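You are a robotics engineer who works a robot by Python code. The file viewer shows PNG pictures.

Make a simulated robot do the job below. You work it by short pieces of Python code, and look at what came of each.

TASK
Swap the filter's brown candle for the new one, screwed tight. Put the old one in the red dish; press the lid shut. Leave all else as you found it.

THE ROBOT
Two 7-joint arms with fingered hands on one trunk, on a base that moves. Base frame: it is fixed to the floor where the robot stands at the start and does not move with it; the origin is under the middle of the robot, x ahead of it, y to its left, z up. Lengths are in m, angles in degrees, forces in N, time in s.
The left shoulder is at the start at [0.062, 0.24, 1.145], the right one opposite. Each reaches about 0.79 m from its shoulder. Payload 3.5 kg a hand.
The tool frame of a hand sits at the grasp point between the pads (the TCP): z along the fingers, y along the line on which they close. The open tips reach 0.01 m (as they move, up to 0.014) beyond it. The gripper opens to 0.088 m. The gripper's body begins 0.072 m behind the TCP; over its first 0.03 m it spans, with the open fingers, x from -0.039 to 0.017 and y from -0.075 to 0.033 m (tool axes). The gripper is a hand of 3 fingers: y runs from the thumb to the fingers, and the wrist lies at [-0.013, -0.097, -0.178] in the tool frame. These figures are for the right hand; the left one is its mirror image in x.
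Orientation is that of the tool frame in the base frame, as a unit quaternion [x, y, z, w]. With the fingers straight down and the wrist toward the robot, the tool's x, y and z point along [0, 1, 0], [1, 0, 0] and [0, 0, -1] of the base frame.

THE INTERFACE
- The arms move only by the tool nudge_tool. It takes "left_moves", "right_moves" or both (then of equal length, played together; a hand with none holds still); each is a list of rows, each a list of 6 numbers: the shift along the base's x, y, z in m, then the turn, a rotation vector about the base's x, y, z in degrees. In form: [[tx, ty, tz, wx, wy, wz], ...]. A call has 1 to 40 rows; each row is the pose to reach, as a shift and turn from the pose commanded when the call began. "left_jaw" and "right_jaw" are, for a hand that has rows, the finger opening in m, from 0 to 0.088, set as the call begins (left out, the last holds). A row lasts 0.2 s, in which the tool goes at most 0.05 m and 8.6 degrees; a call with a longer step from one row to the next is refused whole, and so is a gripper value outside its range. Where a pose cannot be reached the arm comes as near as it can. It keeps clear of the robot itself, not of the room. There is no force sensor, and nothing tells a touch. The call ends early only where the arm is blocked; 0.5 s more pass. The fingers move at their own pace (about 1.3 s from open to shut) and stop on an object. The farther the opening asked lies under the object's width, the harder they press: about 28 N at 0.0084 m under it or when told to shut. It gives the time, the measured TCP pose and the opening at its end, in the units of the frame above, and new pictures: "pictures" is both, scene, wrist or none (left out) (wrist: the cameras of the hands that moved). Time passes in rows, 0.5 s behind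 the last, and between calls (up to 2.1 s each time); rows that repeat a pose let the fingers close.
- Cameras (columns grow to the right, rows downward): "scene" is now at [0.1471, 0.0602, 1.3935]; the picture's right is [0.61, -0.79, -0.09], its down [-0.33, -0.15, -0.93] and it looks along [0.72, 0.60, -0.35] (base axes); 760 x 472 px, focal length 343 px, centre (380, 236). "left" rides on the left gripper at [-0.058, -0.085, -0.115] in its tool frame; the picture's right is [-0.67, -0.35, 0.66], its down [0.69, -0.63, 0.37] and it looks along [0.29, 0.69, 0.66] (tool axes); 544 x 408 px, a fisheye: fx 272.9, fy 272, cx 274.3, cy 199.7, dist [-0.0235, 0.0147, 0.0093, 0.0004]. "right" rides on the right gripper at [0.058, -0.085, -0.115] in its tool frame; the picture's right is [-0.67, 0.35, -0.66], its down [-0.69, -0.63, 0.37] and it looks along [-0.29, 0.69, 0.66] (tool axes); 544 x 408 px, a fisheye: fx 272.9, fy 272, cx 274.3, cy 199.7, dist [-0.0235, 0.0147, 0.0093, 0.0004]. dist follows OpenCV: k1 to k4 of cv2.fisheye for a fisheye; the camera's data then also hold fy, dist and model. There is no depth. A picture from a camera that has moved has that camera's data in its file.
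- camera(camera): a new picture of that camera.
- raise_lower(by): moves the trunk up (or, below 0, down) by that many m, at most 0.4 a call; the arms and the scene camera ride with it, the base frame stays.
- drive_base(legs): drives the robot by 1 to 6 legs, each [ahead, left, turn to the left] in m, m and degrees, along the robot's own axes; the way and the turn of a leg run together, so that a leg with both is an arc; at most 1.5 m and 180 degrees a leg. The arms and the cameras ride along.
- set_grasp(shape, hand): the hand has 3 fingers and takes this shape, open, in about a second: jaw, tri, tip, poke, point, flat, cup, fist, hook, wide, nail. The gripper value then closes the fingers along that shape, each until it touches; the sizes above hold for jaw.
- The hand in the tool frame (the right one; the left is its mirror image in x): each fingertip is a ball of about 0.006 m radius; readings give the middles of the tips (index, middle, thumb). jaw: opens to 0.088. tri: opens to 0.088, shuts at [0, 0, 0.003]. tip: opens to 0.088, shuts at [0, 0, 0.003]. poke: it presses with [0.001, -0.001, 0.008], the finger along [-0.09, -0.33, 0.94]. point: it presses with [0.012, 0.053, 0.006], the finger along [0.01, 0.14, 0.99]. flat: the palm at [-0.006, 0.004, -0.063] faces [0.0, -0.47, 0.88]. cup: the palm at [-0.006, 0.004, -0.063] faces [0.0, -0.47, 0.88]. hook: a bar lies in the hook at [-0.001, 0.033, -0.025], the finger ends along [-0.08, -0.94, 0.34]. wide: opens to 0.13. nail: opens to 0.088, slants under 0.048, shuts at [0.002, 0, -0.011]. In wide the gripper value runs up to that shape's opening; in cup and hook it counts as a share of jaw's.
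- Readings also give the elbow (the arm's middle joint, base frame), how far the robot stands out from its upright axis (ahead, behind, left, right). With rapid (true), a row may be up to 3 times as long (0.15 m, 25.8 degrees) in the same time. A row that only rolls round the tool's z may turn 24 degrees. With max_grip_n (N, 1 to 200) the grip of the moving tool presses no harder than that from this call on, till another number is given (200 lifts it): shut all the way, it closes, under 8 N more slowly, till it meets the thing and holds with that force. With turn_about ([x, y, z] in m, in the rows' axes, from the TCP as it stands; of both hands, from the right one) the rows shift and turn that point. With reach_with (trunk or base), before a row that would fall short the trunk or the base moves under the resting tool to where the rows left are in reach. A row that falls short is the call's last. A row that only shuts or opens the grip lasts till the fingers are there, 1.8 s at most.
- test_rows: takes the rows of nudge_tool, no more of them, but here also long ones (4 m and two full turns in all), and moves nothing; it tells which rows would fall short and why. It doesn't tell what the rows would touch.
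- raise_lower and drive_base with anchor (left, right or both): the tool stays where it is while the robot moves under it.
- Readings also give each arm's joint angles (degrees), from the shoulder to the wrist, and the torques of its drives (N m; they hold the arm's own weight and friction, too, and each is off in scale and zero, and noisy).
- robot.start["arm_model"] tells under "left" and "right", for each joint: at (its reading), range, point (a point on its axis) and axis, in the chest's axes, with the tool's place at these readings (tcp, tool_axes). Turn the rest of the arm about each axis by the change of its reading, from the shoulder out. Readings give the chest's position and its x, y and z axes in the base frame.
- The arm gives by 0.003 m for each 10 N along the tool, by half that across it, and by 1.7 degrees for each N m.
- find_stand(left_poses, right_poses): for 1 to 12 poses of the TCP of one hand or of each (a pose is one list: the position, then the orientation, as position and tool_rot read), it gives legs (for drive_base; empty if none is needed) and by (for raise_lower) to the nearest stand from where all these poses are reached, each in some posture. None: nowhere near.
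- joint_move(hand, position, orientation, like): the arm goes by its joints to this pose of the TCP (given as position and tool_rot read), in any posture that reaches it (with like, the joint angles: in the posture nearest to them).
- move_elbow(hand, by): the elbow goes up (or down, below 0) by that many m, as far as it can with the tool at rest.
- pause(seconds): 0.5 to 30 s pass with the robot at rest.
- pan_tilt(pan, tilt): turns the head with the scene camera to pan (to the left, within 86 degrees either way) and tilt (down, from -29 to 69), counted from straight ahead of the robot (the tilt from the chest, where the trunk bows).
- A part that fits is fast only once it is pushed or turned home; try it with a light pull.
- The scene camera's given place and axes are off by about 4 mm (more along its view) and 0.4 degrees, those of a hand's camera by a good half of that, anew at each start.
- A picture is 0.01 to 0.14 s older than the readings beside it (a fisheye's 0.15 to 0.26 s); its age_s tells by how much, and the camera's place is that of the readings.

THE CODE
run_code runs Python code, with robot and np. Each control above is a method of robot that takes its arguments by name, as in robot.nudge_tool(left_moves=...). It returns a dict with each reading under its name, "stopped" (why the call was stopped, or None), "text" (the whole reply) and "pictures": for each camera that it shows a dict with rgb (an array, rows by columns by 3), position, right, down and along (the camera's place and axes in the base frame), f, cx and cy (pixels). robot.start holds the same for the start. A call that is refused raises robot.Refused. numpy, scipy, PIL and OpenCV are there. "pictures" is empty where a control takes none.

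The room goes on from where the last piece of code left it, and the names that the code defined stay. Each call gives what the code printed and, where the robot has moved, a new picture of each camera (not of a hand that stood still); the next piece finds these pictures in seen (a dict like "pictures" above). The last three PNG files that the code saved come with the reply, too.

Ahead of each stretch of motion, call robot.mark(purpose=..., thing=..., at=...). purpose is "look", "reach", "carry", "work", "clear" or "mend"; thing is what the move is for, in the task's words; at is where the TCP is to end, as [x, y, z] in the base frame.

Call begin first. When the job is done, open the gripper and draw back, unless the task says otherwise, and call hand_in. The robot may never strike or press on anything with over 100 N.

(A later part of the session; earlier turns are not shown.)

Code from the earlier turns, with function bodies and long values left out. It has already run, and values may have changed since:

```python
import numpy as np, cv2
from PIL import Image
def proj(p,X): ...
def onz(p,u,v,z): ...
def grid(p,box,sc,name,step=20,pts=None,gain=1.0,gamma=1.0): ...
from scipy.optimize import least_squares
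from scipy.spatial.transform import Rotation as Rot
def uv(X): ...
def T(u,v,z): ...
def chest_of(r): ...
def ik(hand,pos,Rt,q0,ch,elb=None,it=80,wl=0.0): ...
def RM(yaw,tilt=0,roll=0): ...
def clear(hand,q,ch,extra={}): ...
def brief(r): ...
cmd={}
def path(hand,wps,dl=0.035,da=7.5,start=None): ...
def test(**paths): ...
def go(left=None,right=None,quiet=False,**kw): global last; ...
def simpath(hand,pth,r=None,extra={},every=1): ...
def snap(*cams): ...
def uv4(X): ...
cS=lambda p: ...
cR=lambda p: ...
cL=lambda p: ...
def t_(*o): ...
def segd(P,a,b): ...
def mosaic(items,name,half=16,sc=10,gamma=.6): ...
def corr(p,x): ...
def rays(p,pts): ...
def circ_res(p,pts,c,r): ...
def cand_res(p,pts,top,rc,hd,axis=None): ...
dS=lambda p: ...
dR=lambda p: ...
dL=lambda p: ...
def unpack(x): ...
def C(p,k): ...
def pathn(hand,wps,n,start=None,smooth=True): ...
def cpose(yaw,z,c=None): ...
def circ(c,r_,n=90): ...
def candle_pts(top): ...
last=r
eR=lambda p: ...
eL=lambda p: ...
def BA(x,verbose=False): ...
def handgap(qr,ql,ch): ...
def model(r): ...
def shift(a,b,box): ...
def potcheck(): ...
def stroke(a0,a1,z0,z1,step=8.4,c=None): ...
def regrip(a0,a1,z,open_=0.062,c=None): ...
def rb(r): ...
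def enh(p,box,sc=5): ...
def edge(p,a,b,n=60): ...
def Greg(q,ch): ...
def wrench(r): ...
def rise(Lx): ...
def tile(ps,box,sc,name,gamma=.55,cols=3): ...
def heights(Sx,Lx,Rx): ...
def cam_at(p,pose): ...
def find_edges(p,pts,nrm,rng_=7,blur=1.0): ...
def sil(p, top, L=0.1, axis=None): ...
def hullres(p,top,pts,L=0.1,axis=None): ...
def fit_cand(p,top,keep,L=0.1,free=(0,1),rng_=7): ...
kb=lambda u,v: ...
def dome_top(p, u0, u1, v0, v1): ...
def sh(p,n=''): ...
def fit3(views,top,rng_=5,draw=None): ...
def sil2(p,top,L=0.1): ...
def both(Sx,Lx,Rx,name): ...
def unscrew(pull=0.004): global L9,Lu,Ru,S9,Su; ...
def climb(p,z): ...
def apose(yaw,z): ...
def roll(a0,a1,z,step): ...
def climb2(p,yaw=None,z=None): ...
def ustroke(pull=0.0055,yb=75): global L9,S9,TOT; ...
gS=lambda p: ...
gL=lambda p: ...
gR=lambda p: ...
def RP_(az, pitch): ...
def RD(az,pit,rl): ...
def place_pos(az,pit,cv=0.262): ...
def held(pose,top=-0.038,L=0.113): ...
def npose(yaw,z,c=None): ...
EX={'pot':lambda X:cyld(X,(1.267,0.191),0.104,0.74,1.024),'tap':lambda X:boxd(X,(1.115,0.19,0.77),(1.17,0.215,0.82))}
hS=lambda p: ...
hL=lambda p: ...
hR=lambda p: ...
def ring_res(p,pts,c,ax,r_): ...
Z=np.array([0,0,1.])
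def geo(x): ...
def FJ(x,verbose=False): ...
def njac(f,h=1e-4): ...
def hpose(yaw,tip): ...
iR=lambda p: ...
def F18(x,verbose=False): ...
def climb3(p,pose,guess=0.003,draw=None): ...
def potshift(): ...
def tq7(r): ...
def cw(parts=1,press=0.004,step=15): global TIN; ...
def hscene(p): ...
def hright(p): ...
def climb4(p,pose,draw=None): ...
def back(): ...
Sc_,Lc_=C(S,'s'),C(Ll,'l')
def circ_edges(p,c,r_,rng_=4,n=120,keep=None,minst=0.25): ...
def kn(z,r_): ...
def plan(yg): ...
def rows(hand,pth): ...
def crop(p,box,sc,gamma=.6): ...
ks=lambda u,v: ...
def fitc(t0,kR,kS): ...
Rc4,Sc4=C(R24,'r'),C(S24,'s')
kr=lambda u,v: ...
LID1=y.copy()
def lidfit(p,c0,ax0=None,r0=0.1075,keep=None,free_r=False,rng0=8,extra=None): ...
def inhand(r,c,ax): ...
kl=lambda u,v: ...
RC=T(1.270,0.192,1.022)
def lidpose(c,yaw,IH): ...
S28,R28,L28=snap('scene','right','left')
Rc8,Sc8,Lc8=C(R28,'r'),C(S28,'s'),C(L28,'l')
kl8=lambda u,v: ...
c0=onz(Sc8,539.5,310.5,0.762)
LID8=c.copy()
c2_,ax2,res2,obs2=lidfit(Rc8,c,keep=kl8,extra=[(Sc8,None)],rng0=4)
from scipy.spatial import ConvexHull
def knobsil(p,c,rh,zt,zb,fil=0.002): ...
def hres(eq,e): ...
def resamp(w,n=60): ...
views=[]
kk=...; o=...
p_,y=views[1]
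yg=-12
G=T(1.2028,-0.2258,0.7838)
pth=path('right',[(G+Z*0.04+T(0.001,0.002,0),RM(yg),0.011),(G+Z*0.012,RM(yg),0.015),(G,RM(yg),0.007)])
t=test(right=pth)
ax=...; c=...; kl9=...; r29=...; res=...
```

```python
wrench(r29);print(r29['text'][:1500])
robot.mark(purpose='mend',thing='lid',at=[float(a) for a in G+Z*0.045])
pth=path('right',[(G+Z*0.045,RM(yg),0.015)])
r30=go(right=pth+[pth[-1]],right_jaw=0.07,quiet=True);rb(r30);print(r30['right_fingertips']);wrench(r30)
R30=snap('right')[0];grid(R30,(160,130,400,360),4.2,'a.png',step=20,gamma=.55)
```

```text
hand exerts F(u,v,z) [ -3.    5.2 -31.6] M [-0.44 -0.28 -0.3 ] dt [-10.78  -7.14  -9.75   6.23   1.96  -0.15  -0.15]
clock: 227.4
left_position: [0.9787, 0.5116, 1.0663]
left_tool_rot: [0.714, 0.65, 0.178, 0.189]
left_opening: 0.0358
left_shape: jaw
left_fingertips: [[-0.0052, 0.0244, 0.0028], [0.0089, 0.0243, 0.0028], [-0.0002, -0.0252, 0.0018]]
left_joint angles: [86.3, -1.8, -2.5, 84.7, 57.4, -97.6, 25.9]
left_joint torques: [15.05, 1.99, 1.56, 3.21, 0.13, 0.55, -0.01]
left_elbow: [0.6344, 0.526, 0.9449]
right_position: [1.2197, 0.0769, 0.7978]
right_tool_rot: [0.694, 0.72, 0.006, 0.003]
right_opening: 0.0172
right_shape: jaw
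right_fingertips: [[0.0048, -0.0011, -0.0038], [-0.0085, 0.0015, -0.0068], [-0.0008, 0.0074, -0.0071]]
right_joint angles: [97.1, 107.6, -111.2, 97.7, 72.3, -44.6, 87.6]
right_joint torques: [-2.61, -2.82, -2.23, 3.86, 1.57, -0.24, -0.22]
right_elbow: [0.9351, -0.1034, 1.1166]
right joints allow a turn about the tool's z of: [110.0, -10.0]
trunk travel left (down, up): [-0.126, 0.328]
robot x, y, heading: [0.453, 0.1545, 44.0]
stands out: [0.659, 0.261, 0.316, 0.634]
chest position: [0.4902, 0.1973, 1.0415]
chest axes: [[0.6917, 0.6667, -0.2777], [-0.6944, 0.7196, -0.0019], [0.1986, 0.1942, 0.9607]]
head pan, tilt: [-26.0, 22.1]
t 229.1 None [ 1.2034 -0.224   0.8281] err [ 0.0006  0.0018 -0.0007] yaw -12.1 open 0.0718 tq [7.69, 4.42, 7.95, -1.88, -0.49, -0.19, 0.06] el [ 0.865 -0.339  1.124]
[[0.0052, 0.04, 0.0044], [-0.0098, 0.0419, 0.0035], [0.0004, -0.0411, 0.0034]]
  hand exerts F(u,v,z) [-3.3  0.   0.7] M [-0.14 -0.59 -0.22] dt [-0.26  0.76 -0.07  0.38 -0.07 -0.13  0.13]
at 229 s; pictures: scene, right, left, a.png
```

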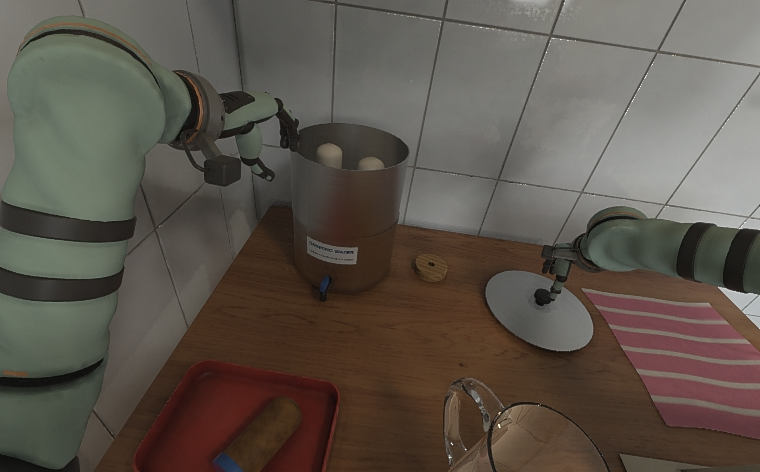

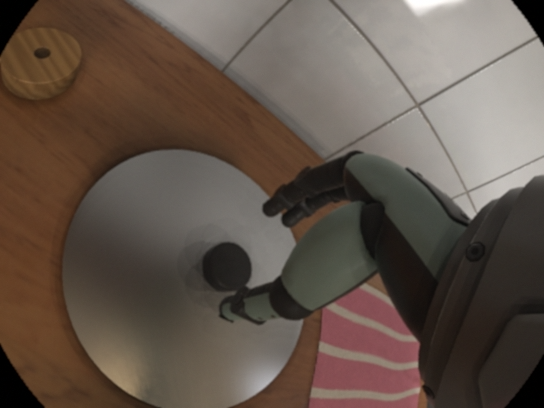

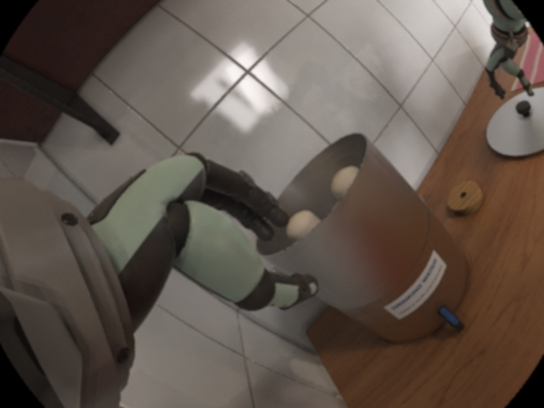

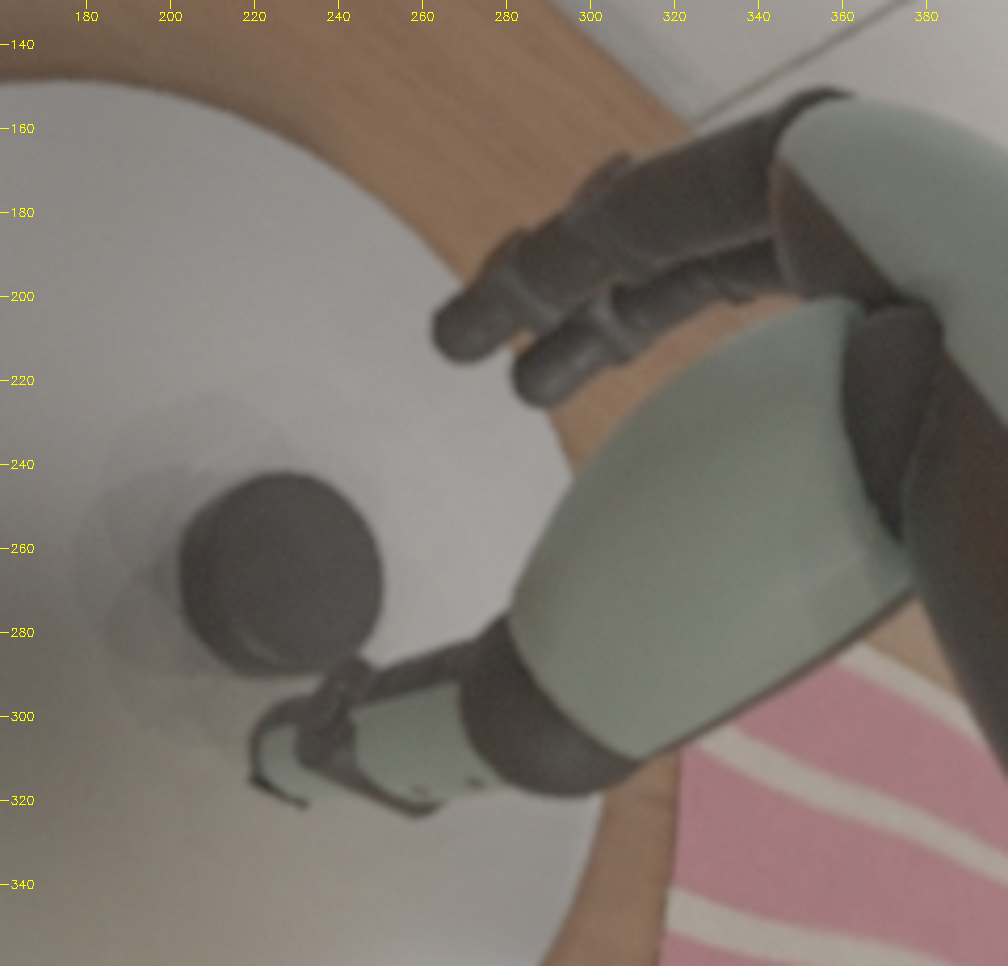

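```python
G=T(1.2026,-0.2266,0.7840)
robot.mark(purpose='mend',thing='lid',at=[float(a) for a in G])
pth=path('right',[(G+Z*0.012,RM(yg),0.018),(G,RM(yg),0.007)])
r31=go(right=pth,quiet=True);rb(r31);wrench(r31)
R31=snap('right')[0]
c,ax,res,obs=lidfit(C(R31,'r'),LID8,keep=kl9);IH31=inhand(r31,c,ax);print('lid',uv4(c),uv4(ax),res,[a.round(4) for a in IH31])
if abs(IH31[0][0]+0.0015)<0.0015 and abs(IH31[0][1]+0.0015)<0.003 and not r31['stopped']:
    r32=go(right=[cmd['right']],right_jaw=0.0,max_grip_n=10,quiet=True);rb(r32);print(r32['right_fingertips']);wrench(r32)
    S32,R32,L32=snap('scene','right','left')
    c,ax,res,obs=lidfit(C(R32,'r'),LID8,keep=kl9);IH32=inhand(r32,c,ax);print('lid',uv4(c),uv4(ax),res,[a.round(4) for a in IH32])
    grid(R32,(190,170,350,330),6,'a.png',step=20,gamma=.5)
    grid(L32,(480,60,544,135),12,'b.png',step=10,gamma=.7)
```

```text
t 230.1 None [ 1.2032 -0.2268  0.7848] err [ 0.0006 -0.0002  0.0008] yaw -12.1 open 0.0713 tq [7.57, 6.46, 7.65, -2.22, -0.43, -0.18, -0.01] el [ 0.881 -0.33   1.117]
  hand exerts F(u,v,z) [-4.  -1.6  2.5] M [ 0.21 -0.51  0.06] dt [-0.56  1.56  0.25  0.09 -0.04 -0.08  0.06]
lid [ 1.2016 -0.226   0.7603] [ 0.0033 -0.006   1.    ] 0.07563167264256218 [array([ 0.0004, -0.0017,  0.0246]), array([-0.0038,  0.0031, -1.    ])]
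at 230 s; pictures: scene, right
```

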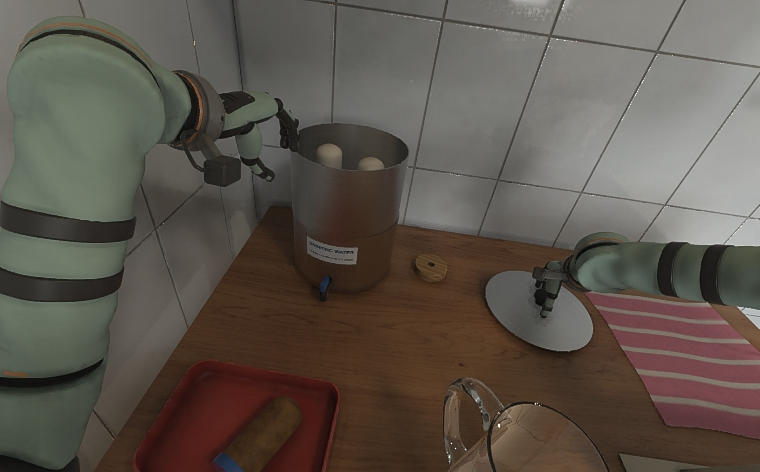

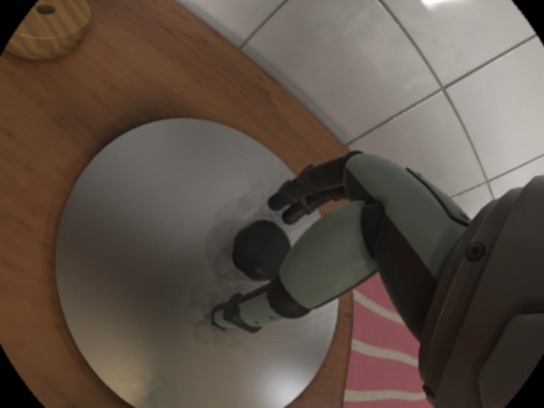

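```python
G=G+T(0.0003,0.0013,-0.0020)
r32=go(right=[(G,RM(yg))]*7,right_jaw=0.0,max_grip_n=10,quiet=True);rb(r32);print(r32['right_fingertips']);wrench(r32)
S32,R32,L32=snap('scene','right','left')
c,ax,res,obs=lidfit(C(R32,'r'),LID8,keep=kl9);IH32=inhand(r32,c,ax);print('lid',uv4(c),uv4(ax),res,[a.round(4) for a in IH32])
grid(R32,(190,170,350,330),6,'a.png',step=20,gamma=.5)
grid(L32,(480,60,544,135),12,'b.png',step=10,gamma=.7)
```

```text
t 232.0 None [ 1.2038 -0.2258  0.783 ] err [ 0.0009 -0.0005  0.001 ] yaw -12.1 open 0.026 tq [7.5, 5.83, 7.46, -2.33, -0.27, -0.17, -0.12] el [ 0.882 -0.329  1.113]
[[0.0054, 0.0168, 0.0038], [-0.0094, 0.0159, 0.0046], [0.0003, -0.0229, 0.0033]]
  hand exerts F(u,v,z) [-1.9 -1.4  1.6] M [0.25 0.08 0.16] dt [-0.68  0.86  0.1  -0.01  0.12 -0.06 -0.05]
lid [ 1.2021 -0.2266  0.7636] [ 0.004  -0.0055  1.    ] 0.07093805265667245 [array([-0.0011, -0.0015,  0.0194]), array([-0.0045,  0.005 , -1.    ])]
at 232 s; pictures: scene, right, a.png, b.png
```

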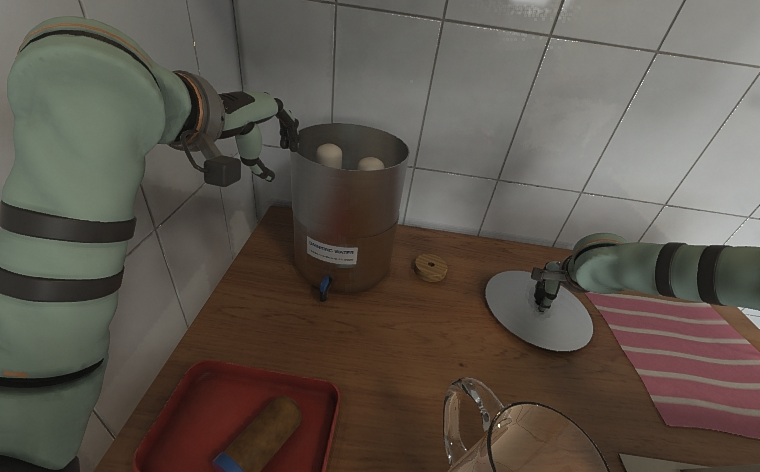

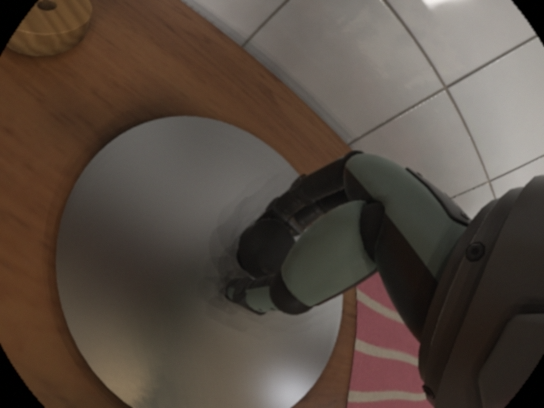

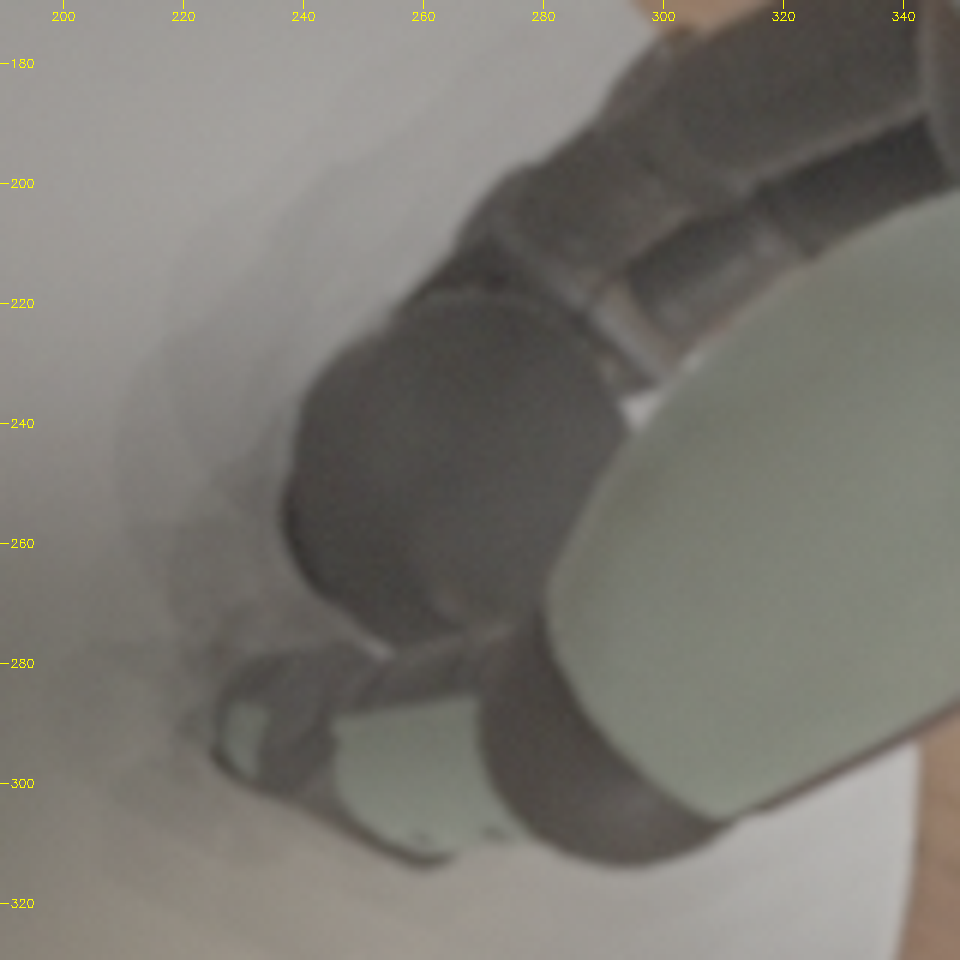

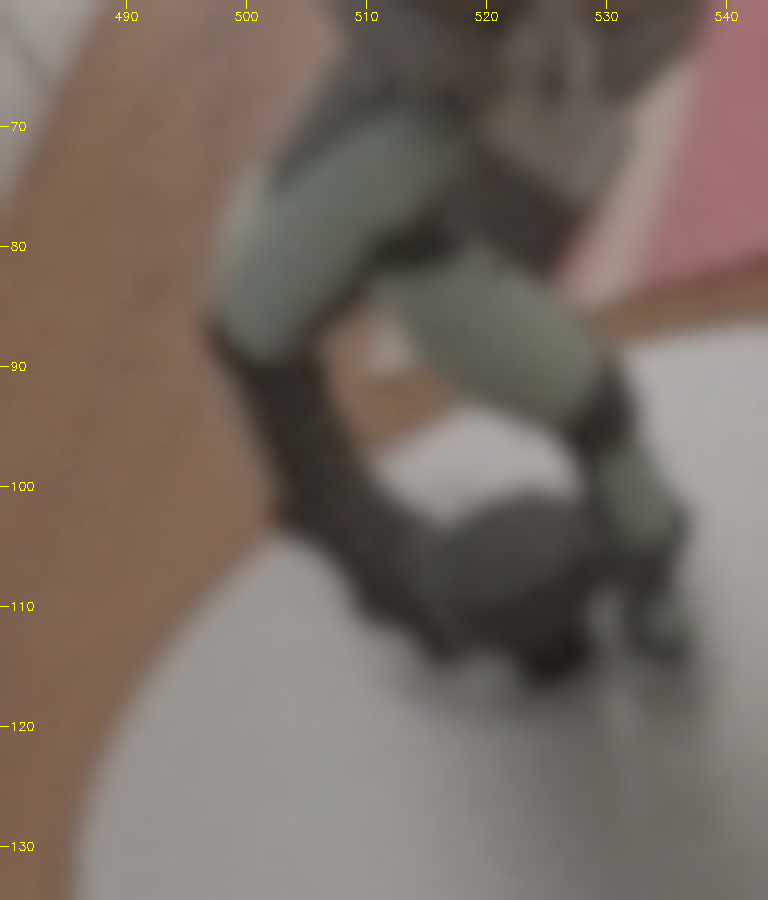

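```python
robot.mark(purpose='carry',thing='lid',at=[float(a) for a in RC+Z*0.022])
pth=path('right',[(G+Z*0.016,RM(yg),0.0055)])
r33=go(right=pth,quiet=True);rb(r33);print(r33['right_fingertips'])
R33=snap('right')[0]
c,ax,res,obs=lidfit(C(R33,'r'),LID8+Z*0.016,keep=kl9);IH33=inhand(r33,c,ax);print('lid',uv4(c),uv4(ax),res,[a.round(4) for a in IH33])
grid(R33,(190,170,350,330),6,'a.png',step=20,gamma=.5)
```

```text
t 233.0 None [ 1.2015 -0.2247  0.799 ] err [-0.0014  0.0006  0.001 ] yaw -12.1 open 0.02 tq [8.0, 6.39, 8.59, -2.86, -0.57, -0.17, -0.05] el [ 0.875 -0.333  1.12 ]
[[0.0048, 0.0153, 0.0031], [-0.0093, 0.0111, 0.003], [0.0001, -0.0183, 0.0013]]
lid [ 1.2017 -0.2262  0.7804] [-0.0104  0.0105  0.9999] 0.0757476825726539 [array([-0.0014,  0.0005,  0.0186]), array([ 0.0081, -0.0124, -0.9999])]
at 233 s; pictures: scene, right, a.png
```

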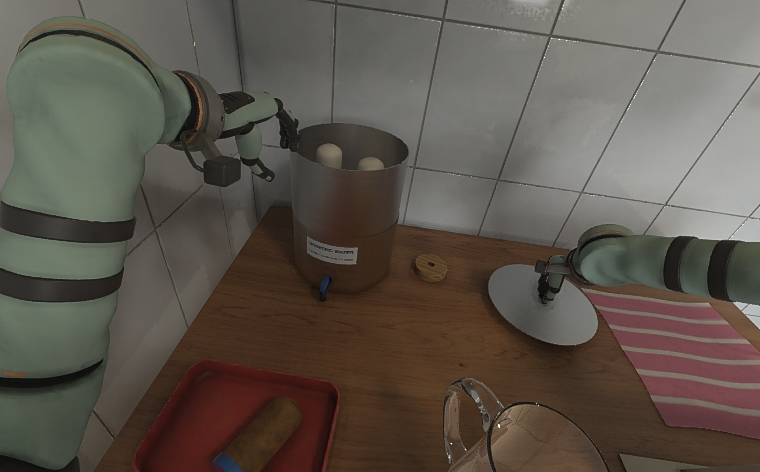

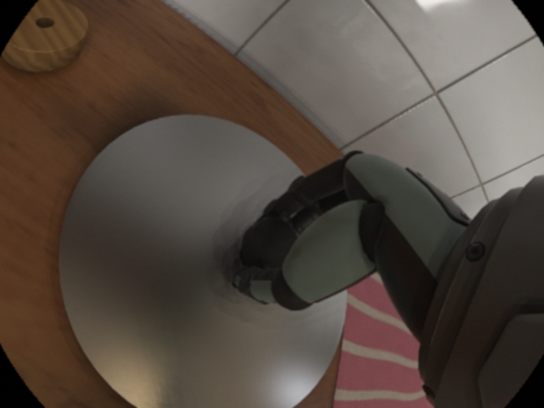

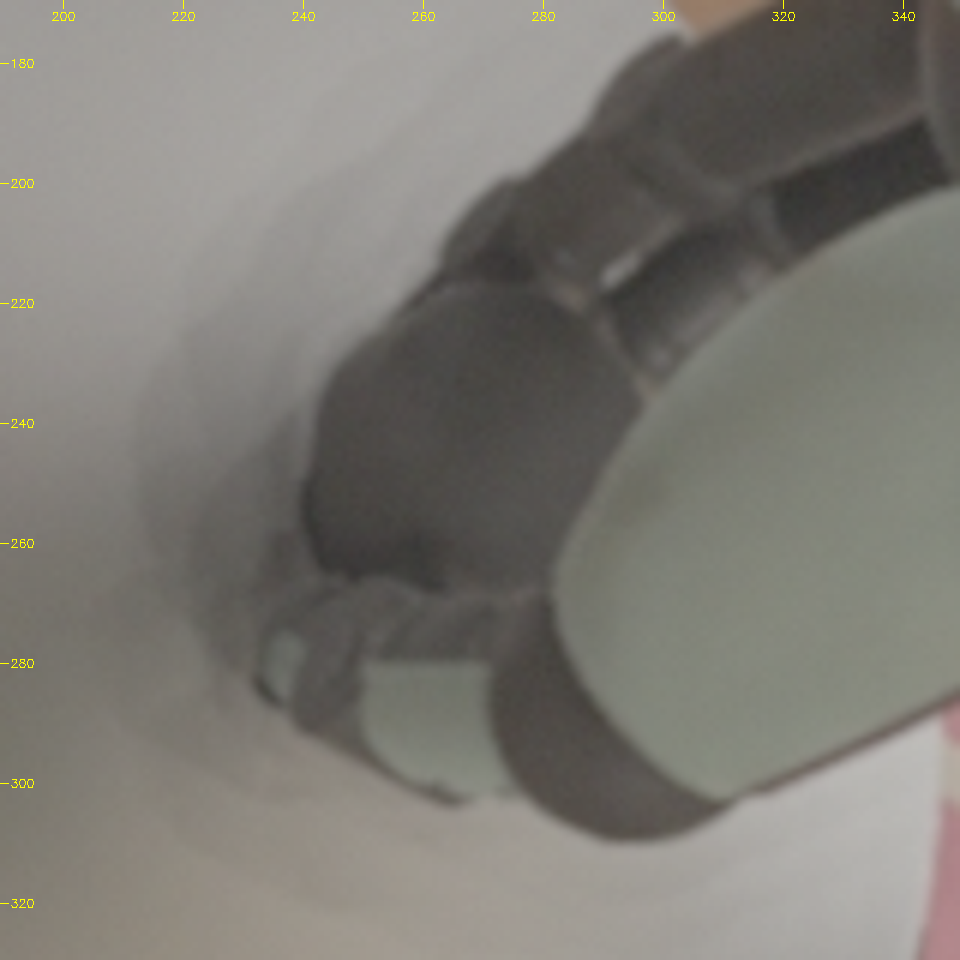

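```python
pth=path('right',[(G+Z*0.036,RM(yg+2),0.0035)])
r34=go(right=pth,quiet=True);rb(r34);print(r34['right_fingertips'])
R34=snap('right')[0]
c,ax,res,obs=lidfit(C(R34,'r'),LID8+Z*0.038,keep=kl9);IH34=inhand(r34,c,ax);print('lid',uv4(c),uv4(ax),res,[a.round(4) for a in IH34])
W=Image.new('RGB',(1400,700))
W.paste(crop(R33,(215,200,315,300),7,.45),(0,0));W.paste(crop(R34,(215,200,315,300),7,.45),(700,0));W.save('a.png')
```

```text
t 234.5 None [ 1.2028 -0.2245  0.8174] err [-0.0001  0.0008 -0.0006] yaw -9.7 open 0.0197 tq [7.88, 5.37, 8.89, -2.76, -0.52, -0.04, -0.04] el [ 0.868 -0.339  1.123]
[[0.0048, 0.0153, 0.0031], [-0.0093, 0.0111, 0.003], [0.0001, -0.0183, 0.0013]]
lid [ 1.2009 -0.2263  0.7999] [-0.0143 -0.0107  0.9998] 0.08605370037192239 [array([-0.0022, -0.0015,  0.0175]), array([-0.0101, -0.015 , -0.9998])]
at 235 s; pictures: scene, right, a.png
```

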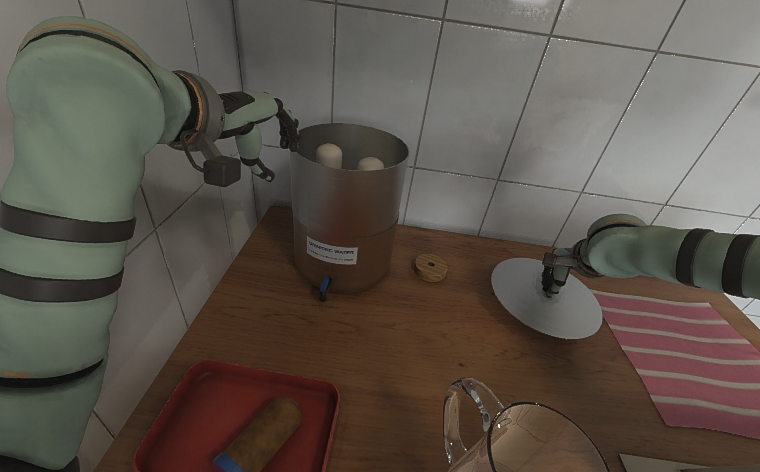

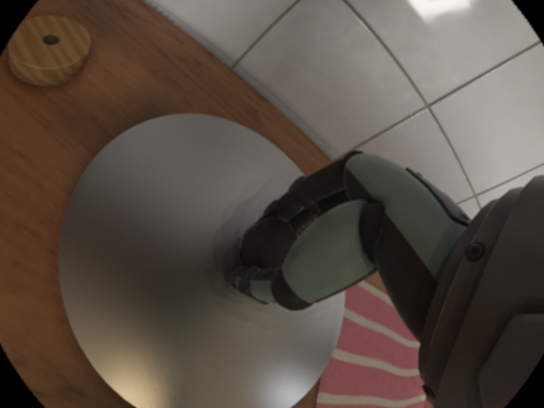

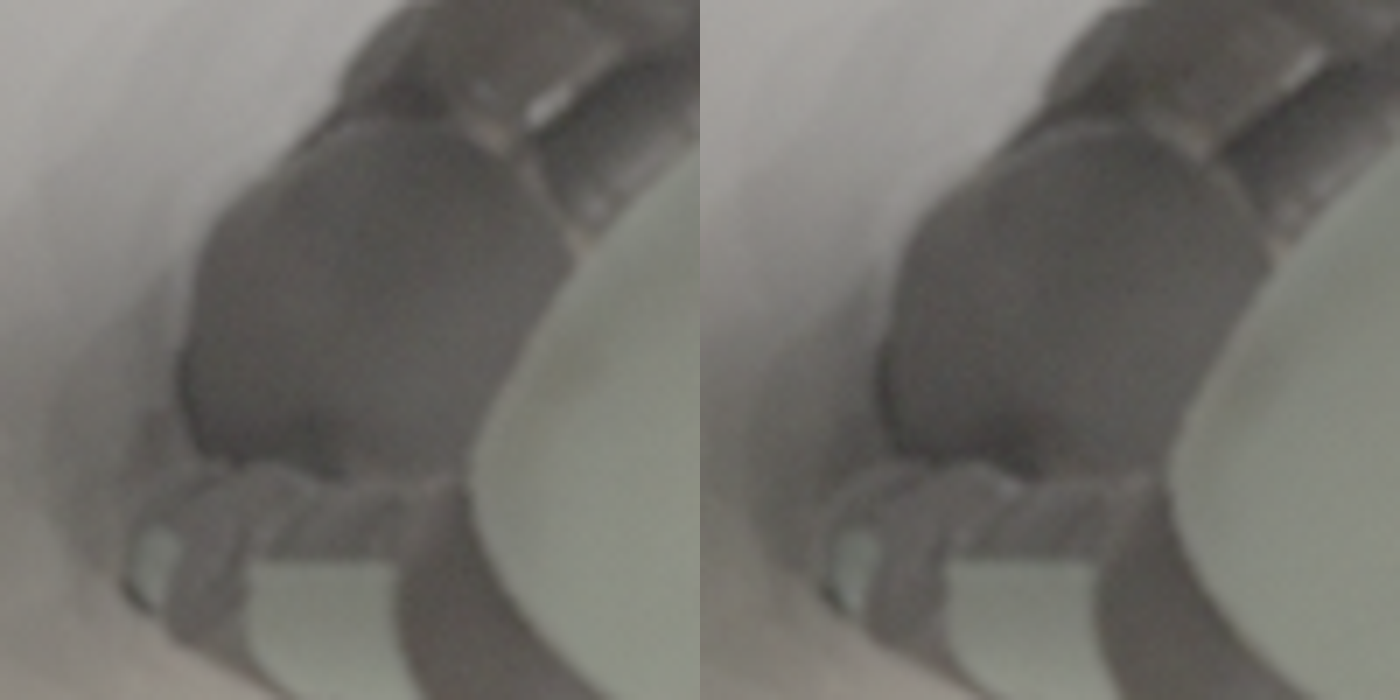

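```python
def lid_in_hand(p,g0=None,keep=kl9,draw=None):
    # fit in a frame that rides with the hand (fingers down), so that reading noise does not enter
    R0=RM(0);pc=cam_at(p,(np.zeros(3),R0));g0=np.array([-0.0015,-0.0005,0.018]) if g0 is None else g0
    c,ax,res,obs=lidfit(pc,R0@g0,keep=keep)
    if draw: grid(p,(40,90,380,408),3,draw,step=20,gamma=.7,pts=obs[0][1])
    return R0.T@c,R0.T@ax,res
for p_ in (R32,R33,R34): print([np.round(a,4) for a in lid_in_hand(p_)])
IHn=lid_in_hand(R34)
from scipy.interpolate import CubicSpline
def spline_path(hand,wps,n):
    P_=np.array([cmd[hand][0]]+[w[0] for w in wps]);Rs=Rot.from_matrix(np.array([cmd[hand][1]]+[w[1] for w in wps]))
    s=np.r_[0,np.cumsum(np.linalg.norm(np.diff(P_,axis=0),axis=1))];cs=CubicSpline(s,P_,bc_type='natural')
    from scipy.spatial.transform import Slerp
    sl=Slerp(s,Rs);w=np.minimum(1,np.minimum(np.arange(1,n+1),np.arange(n,0,-1))/3.0);t=np.cumsum(w)/w.sum()*s[-1]
    return [(cs(a),sl(min(a,s[-1])).as_matrix()) for a in t]
YP=27
pe,Re=lidpose(RC+Z*0.028,YP,IHn);print(uv4(pe),uv(Re[:,2]))
pth=spline_path('right',[(T(1.205,-0.215,0.90),RM(-5)),(T(1.212,-0.17,1.0),RM(4)),(T(1.225,-0.08,1.068),RM(12)),(T(1.245,0.04,1.082),RM(20)),(T(1.262,0.14,1.077),RM(25)),(pe,Re)],21)
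print(np.array([uv(p[0]) for p in pth]).tolist())
simpath('right',pth,extra=EX,every=4);t=test(right=pth)
q=np.array(last['right_joint angles']);ch=chest_of(last)
for p_,R_ in pth: q,e,pts=ik('right',p_,R_,q,ch,it=25)
print(handgap(q,last['left_joint angles'],ch))
```

```text
[array([-0.0006, -0.0018,  0.0193]), array([-0.006 ,  0.0084, -0.9999]), np.float64(0.0593)]
[array([-0.0014, -0.0005,  0.0175]), array([ 0.0072, -0.0103, -0.9999]), np.float64(0.0885)]
[array([-0.0013, -0.0008,  0.0177]), array([-0.0116, -0.0112, -0.9999]), np.float64(0.0824)]
[1.2702 0.1938 1.0677] [-0.005 -0.015 -1.   ]
[[1.203, -0.224, 0.828], [1.204, -0.223, 0.849], [1.204, -0.219, 0.879], [1.205, -0.213, 0.91], [1.207, -0.203, 0.939], [1.209, -0.191, 0.967], [1.211, -0.175, 0.994], [1.214, -0.155, 1.018], [1.217, -0.132, 1.039], [1.221, -0.106, 1.056], [1.225, -0.078, 1.069], [1.23, -0.049, 1.077], [1.235, -0.019, 1.081], [1.24, 0.012, 1.082], [1.245, 0.043, 1.082], [1.251, 0.073, 1.082], [1.256, 0.104, 1.08], [1.261, 0.134, 1.078], [1.266, 0.164, 1.073], [1.269, 0.184, 1.07], [1.27, 0.194, 1.068]]
0 [  98.  111. -106.   99.   80.  -49.   79.] 0.0 el [ 0.871 -0.341  1.122] {'table': (0.073, 'ft'), 'jug': (0.033, 'sh'), 'card': (0.033, 'fo')}
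4 [108. 114. -95.  97.  99. -66.  62.] 0.0 el [ 0.857 -0.348  1.131] {'jug': (0.035, 'sh'), 'card': (0.057, 'el')}
8 [117. 105. -86.  89. 112. -85.  58.] 0.0 el [ 0.893 -0.314  1.145] {'jug': (0.038, 'sh'), 'card': (0.06, 'up')}
12 [121.  87. -84.  77. 115. -90.  58.] 0.0 el [ 0.944 -0.239  1.164] {'jug': (0.039, 'sh'), 'card': (0.077, 'up')}
16 [121.  66. -83.  59. 115. -88.  52.] 0.0 el [ 0.975 -0.135  1.168] {'jug': (0.039, 'sh'), 'pot': (0.046, 'ft')}
20 [121.  44. -81.  28. 115. -86.  39.] 0.0 el [ 0.969 -0.017  1.156] {'jug': (0.039, 'sh'), 'pot': (0.033, 'ft')}
TEST {'right': 21} every row is in reach
(0.056, 'cam', 'kn')
at 235 s; pictures: scene
```

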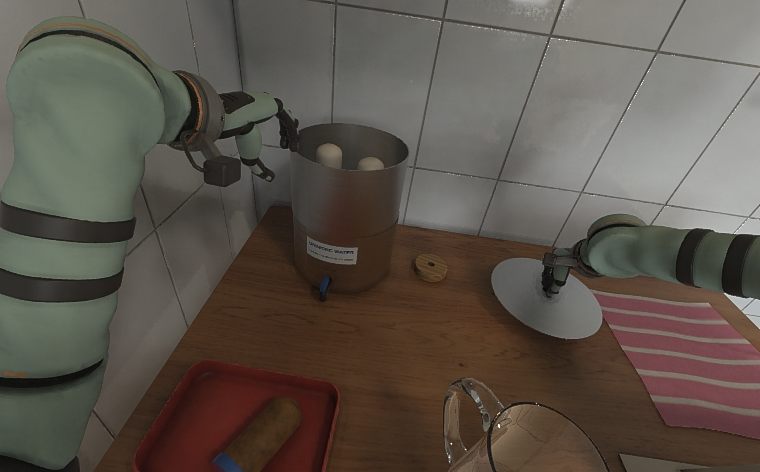

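```python
robot.mark(purpose='carry',thing='lid',at=[float(a) for a in pe-Z*0.027])
r35=go(right=pth);rb(r35);print(r35['right_fingertips'])
S35,R35,L35=snap('scene','right','left')
IHn=lid_in_hand(R35,draw='a.png');print([np.round(a,4) for a in IHn])
grid(S35,(275,60,425,200),7,'b.png',step=20,gamma=.7)
grid(L35,(220,90,400,290),5,'c.png',step=20,gamma=.7)
```

```text
t 239.5 stopped None
left uv [1.0772 0.2545 1.066 ] yaw -19.8 z [ 0.472 -0.158 -0.867] open 0.0358 q [86.7, -1.9, -2.5, 85.6, 57.6, -98.6, 26.8] el [0.744 0.35  0.944] tq [14.18, 1.82, 1.32, 3.54, 0.06, 0.51, 0.0]
    clear {'wallL': (0.036, 'el')}
right uv [1.2725 0.1951 1.0684] yaw 27.2 z [-0.006 -0.013 -1.   ] open 0.0188 q [121.7, 45.0, -80.1, 29.8, 114.7, -86.7, 39.9] el [ 0.967 -0.023  1.157] tq [19.22, 5.2, 5.4, -1.39, -0.29, 0.08, -0.03]
    clear {'jug': (0.037, 'sh')}
base [0.477 0.039 0.   ] 29.8 chest [0.4961, 0.1989, 1.0384] [0.811, 0.26, 0.313, 0.359]
t 239.5 None [1.2725 0.1951 1.0684] err [0.0024 0.0013 0.0007] yaw 27.2 open 0.0188 tq [19.22, 5.2, 5.4, -1.39, -0.29, 0.08, -0.03] el [ 0.967 -0.023  1.157]
[[0.0048, 0.0153, 0.0031], [-0.0093, 0.0111, 0.003], [0.0001, -0.0183, 0.0013]]
[array([-0.0012, -0.0007,  0.0179]), array([-0.0311, -0.0089, -0.9995]), np.float64(0.0792)]
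at 240 s; pictures: scene, right, a.png, b.png, c.png
```

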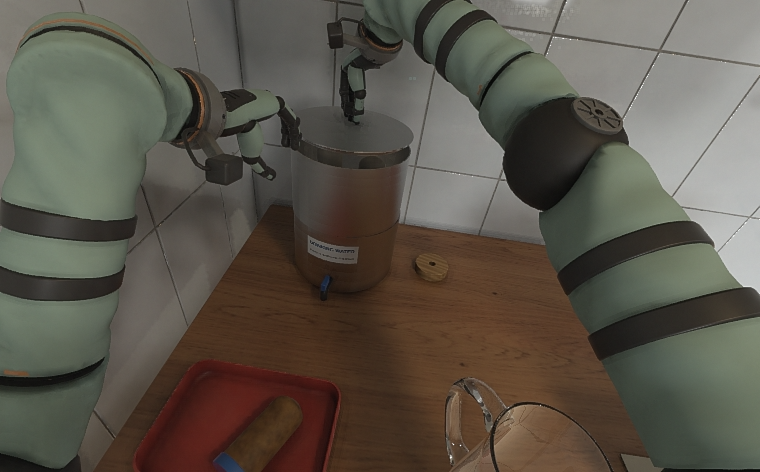

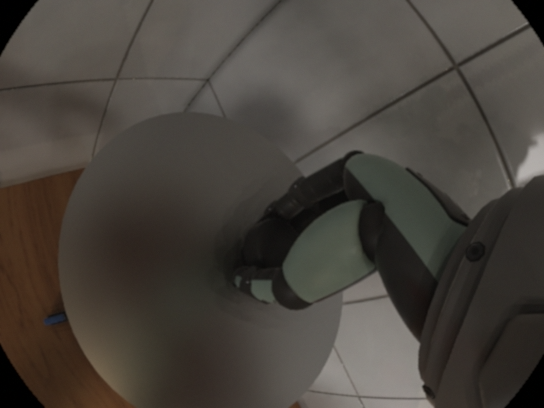

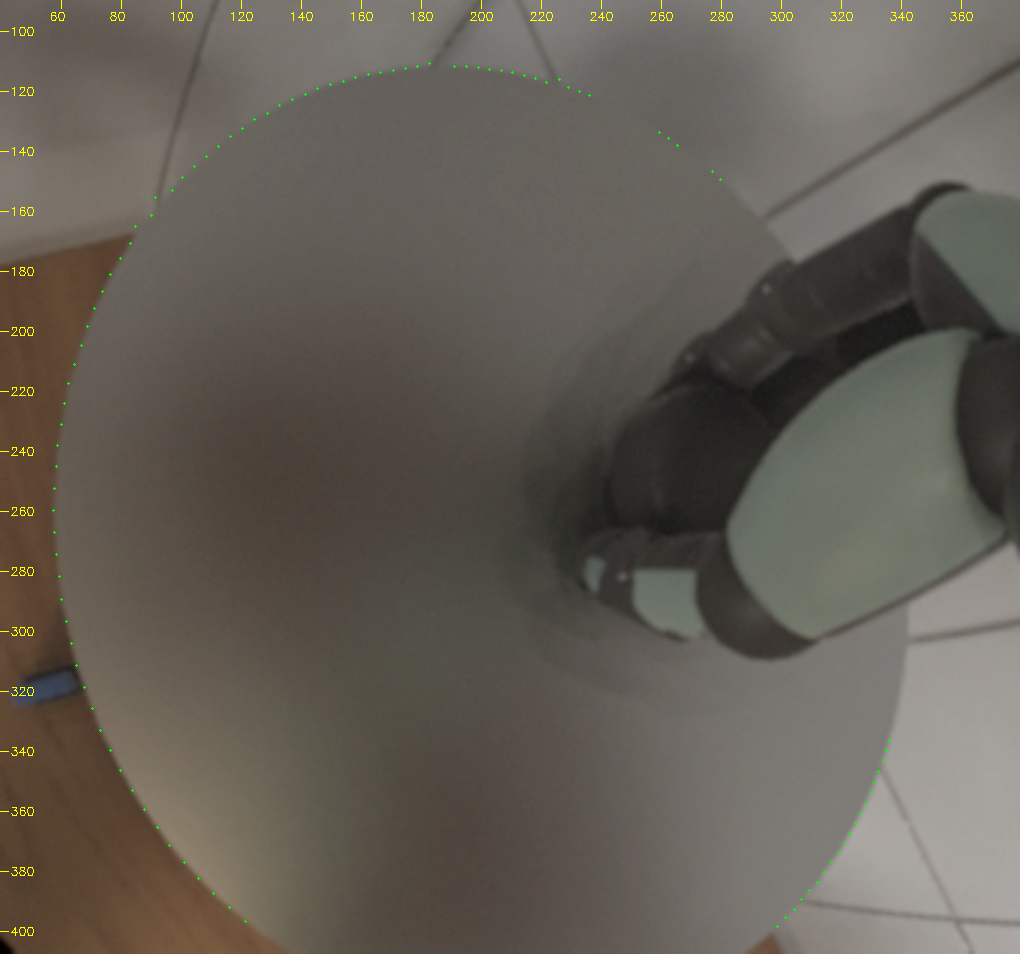

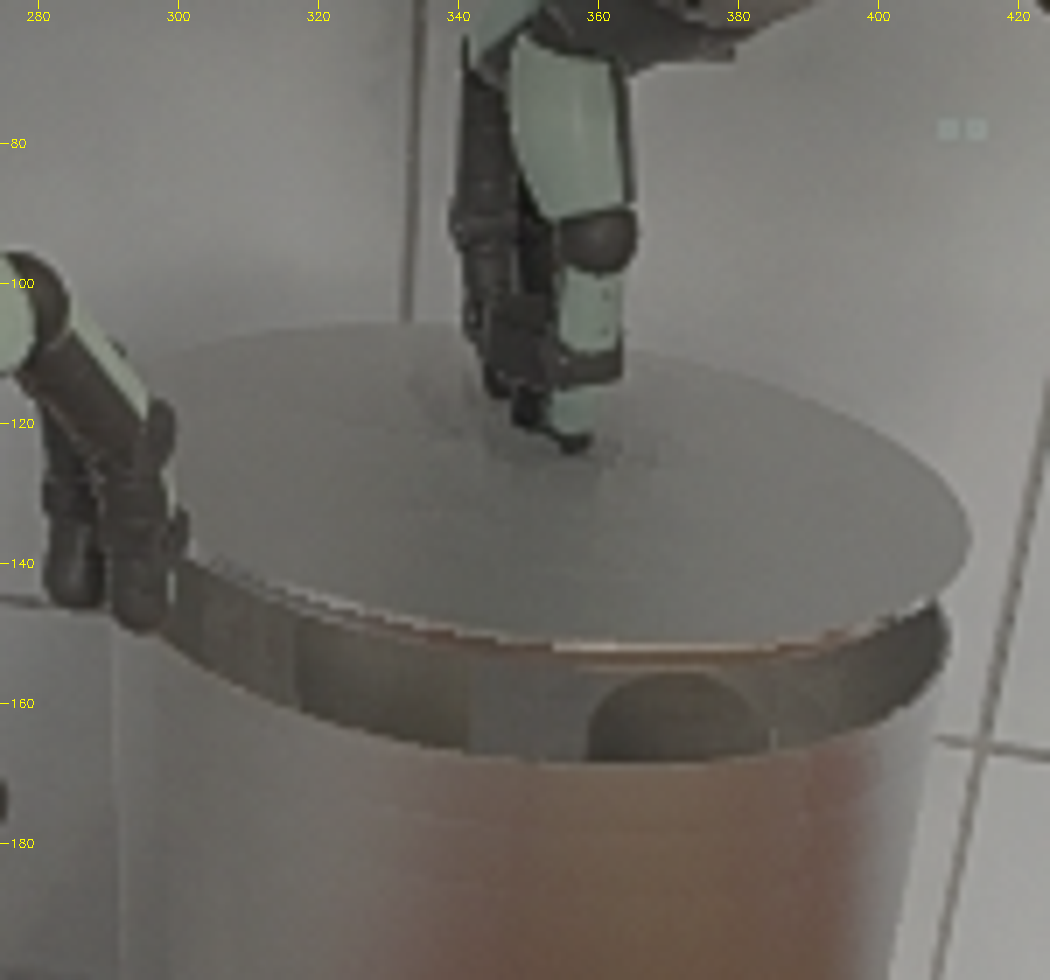

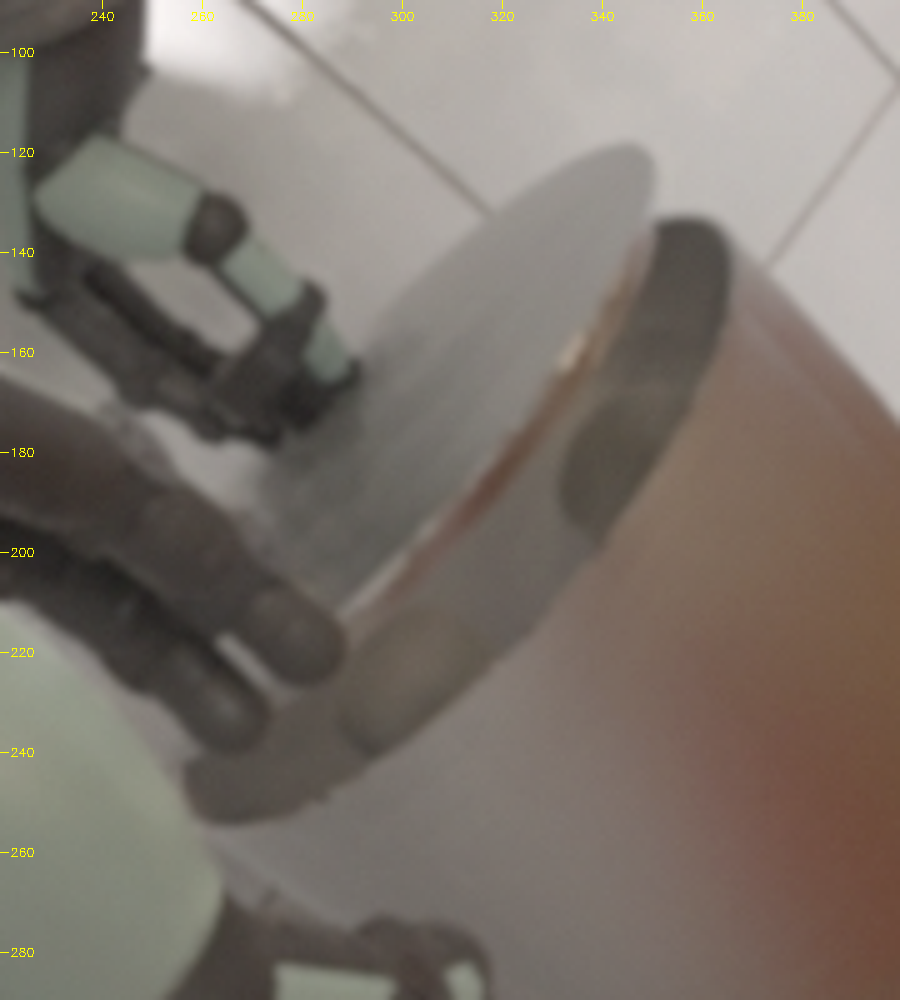

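```python
Sc5,Lc5,Rc5=C(S35,'s'),C(L35,'l'),C(R35,'r')
P_,R_=cmd['right'];lc=P_+R_@IHn[0];la=R_@IHn[1];print('lid by command',uv4(lc),uv4(la))
Pr=np.array(r35['right_position']);Rr_=Rot.from_quat(r35['right_tool_rot']).as_matrix();print('lid by reading',uv4(Pr+Rr_@IHn[0]),uv4(Rr_@IHn[1]))
def ring_edges(p,c,ax,r0,keep,rng_=3,minst=.06,blur=.8):
    Ra=Rot.align_vectors([ax],[[0,0,1]])[0].as_matrix();q=proj(p,circ([0,0,0],r0,240)@Ra.T+c);tg=np.roll(q,-1,0)-np.roll(q,1,0);nr=np.stack([tg[:,1],-tg[:,0]],1);nr/=np.linalg.norm(nr,axis=1)[:,None]
    mm=np.array([bool(keep(*a)) for a in q]);e,s_=find_edges(p,q[mm],nr[mm],rng_,blur=blur);return e[s_>minst]
kSl=lambda u,v:(302<u<330 and v<115) or (u>368 and v<143)
kLl=lambda u,v:(u>298 and v<152 and (u-298)*-1+165>v+0) or (u>335 and v<134)
kSr=lambda u,v:(u>301 and v>150 and not(u>404 and v<154))
kLr=lambda u,v:(u>352 and v<175) or (u>345 and v<200 and v>160) or (v>243 and u<290) or (290<=u<=345 and v>195+(345-u)*.55)
lc1=lc.copy();rc1=RC.copy()
for it in range(2):
    eSl=ring_edges(Sc5,lc1,la,.1075,kSl);eLl=ring_edges(Lc5,lc1,la,.1075,kLl);eSr=ring_edges(Sc5,rc1,Z,.103,kSr);eLr=ring_edges(Lc5,rc1,Z,.103,kLr)
    g=lambda y:np.r_[ring_res(Sc5,eSl,y,la,.1075),ring_res(Lc5,eLl,y,la,.1075)];o=least_squares(g,lc1,x_scale=.001,loss='soft_l1',f_scale=.5,jac=njac(g,2e-4));lc1=o.x;a_=np.median(np.abs(o.fun))
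    g=lambda y:np.r_[ring_res(Sc5,eSr,y,Z,.103),ring_res(Lc5,eLr,y,Z,.103)];o=least_squares(g,rc1,x_scale=.001,loss='soft_l1',f_scale=.5,jac=njac(g,2e-4));rc1=o.x
print('lid',uv4(lc1),a_,'rim',uv4(rc1),np.median(np.abs(o.fun)),'diff',uv4(lc1-rc1))
for nm,p_,e1,e2 in (('S',Sc5,eSl,eSr),('L',Lc5,eLl,eLr)):
    g=lambda y:ring_res(p_,e1,np.r_[y,lc[2]],la,.1075);a=least_squares(g,lc[:2],x_scale=.001,loss='soft_l1',f_scale=.5,jac=njac(g,2e-4)).x
    g=lambda y:ring_res(p_,e2,np.r_[y,RC[2]],Z,.103);b=least_squares(g,RC[:2],x_scale=.001,loss='soft_l1',f_scale=.5,jac=njac(g,2e-4)).x
    print(nm,uv4(np.r_[a,0]),uv4(np.r_[b,0]))
Ra=Rot.align_vectors([la],[[0,0,1]])[0].as_matrix()
grid(Sc5,(275,90,425,180),7,'a.png',step=20,gamma=.7,pts=np.vstack([eSl,eSr]))
grid(Lc5,(240,105,385,265),6,'b.png',step=20,gamma=.7,pts=np.vstack([eLl,eLr]))
grid(Lc5,(240,105,385,265),6,'c.png',step=20,gamma=.7,pts=proj(Lc5,np.vstack([circ([0,0,0],.1075,120)@Ra.T+lc1,circ([0,0,-.012],.1015,120)@Ra.T+lc1,circ(rc1,.103,120)])))
```

```text
lid by command [1.27   0.1921 1.0497] [ 0.0109 -0.0163  0.9998]
lid by reading [1.2724 0.1935 1.0505] [ 0.0119 -0.0182  0.9998]
lid [1.2731 0.1944 1.0483] 0.19110429249680794 rim [1.2715 0.1913 1.0192] 0.3545180746726382 diff [0.0016 0.0031 0.0291]
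S [1.2701 0.1947 0.    ] [1.2681 0.1915 0.    ]
L [1.2646 0.1982 0.    ] [1.2652 0.1924 0.    ]
at 240 s; pictures: a.png, b.png, c.png
```

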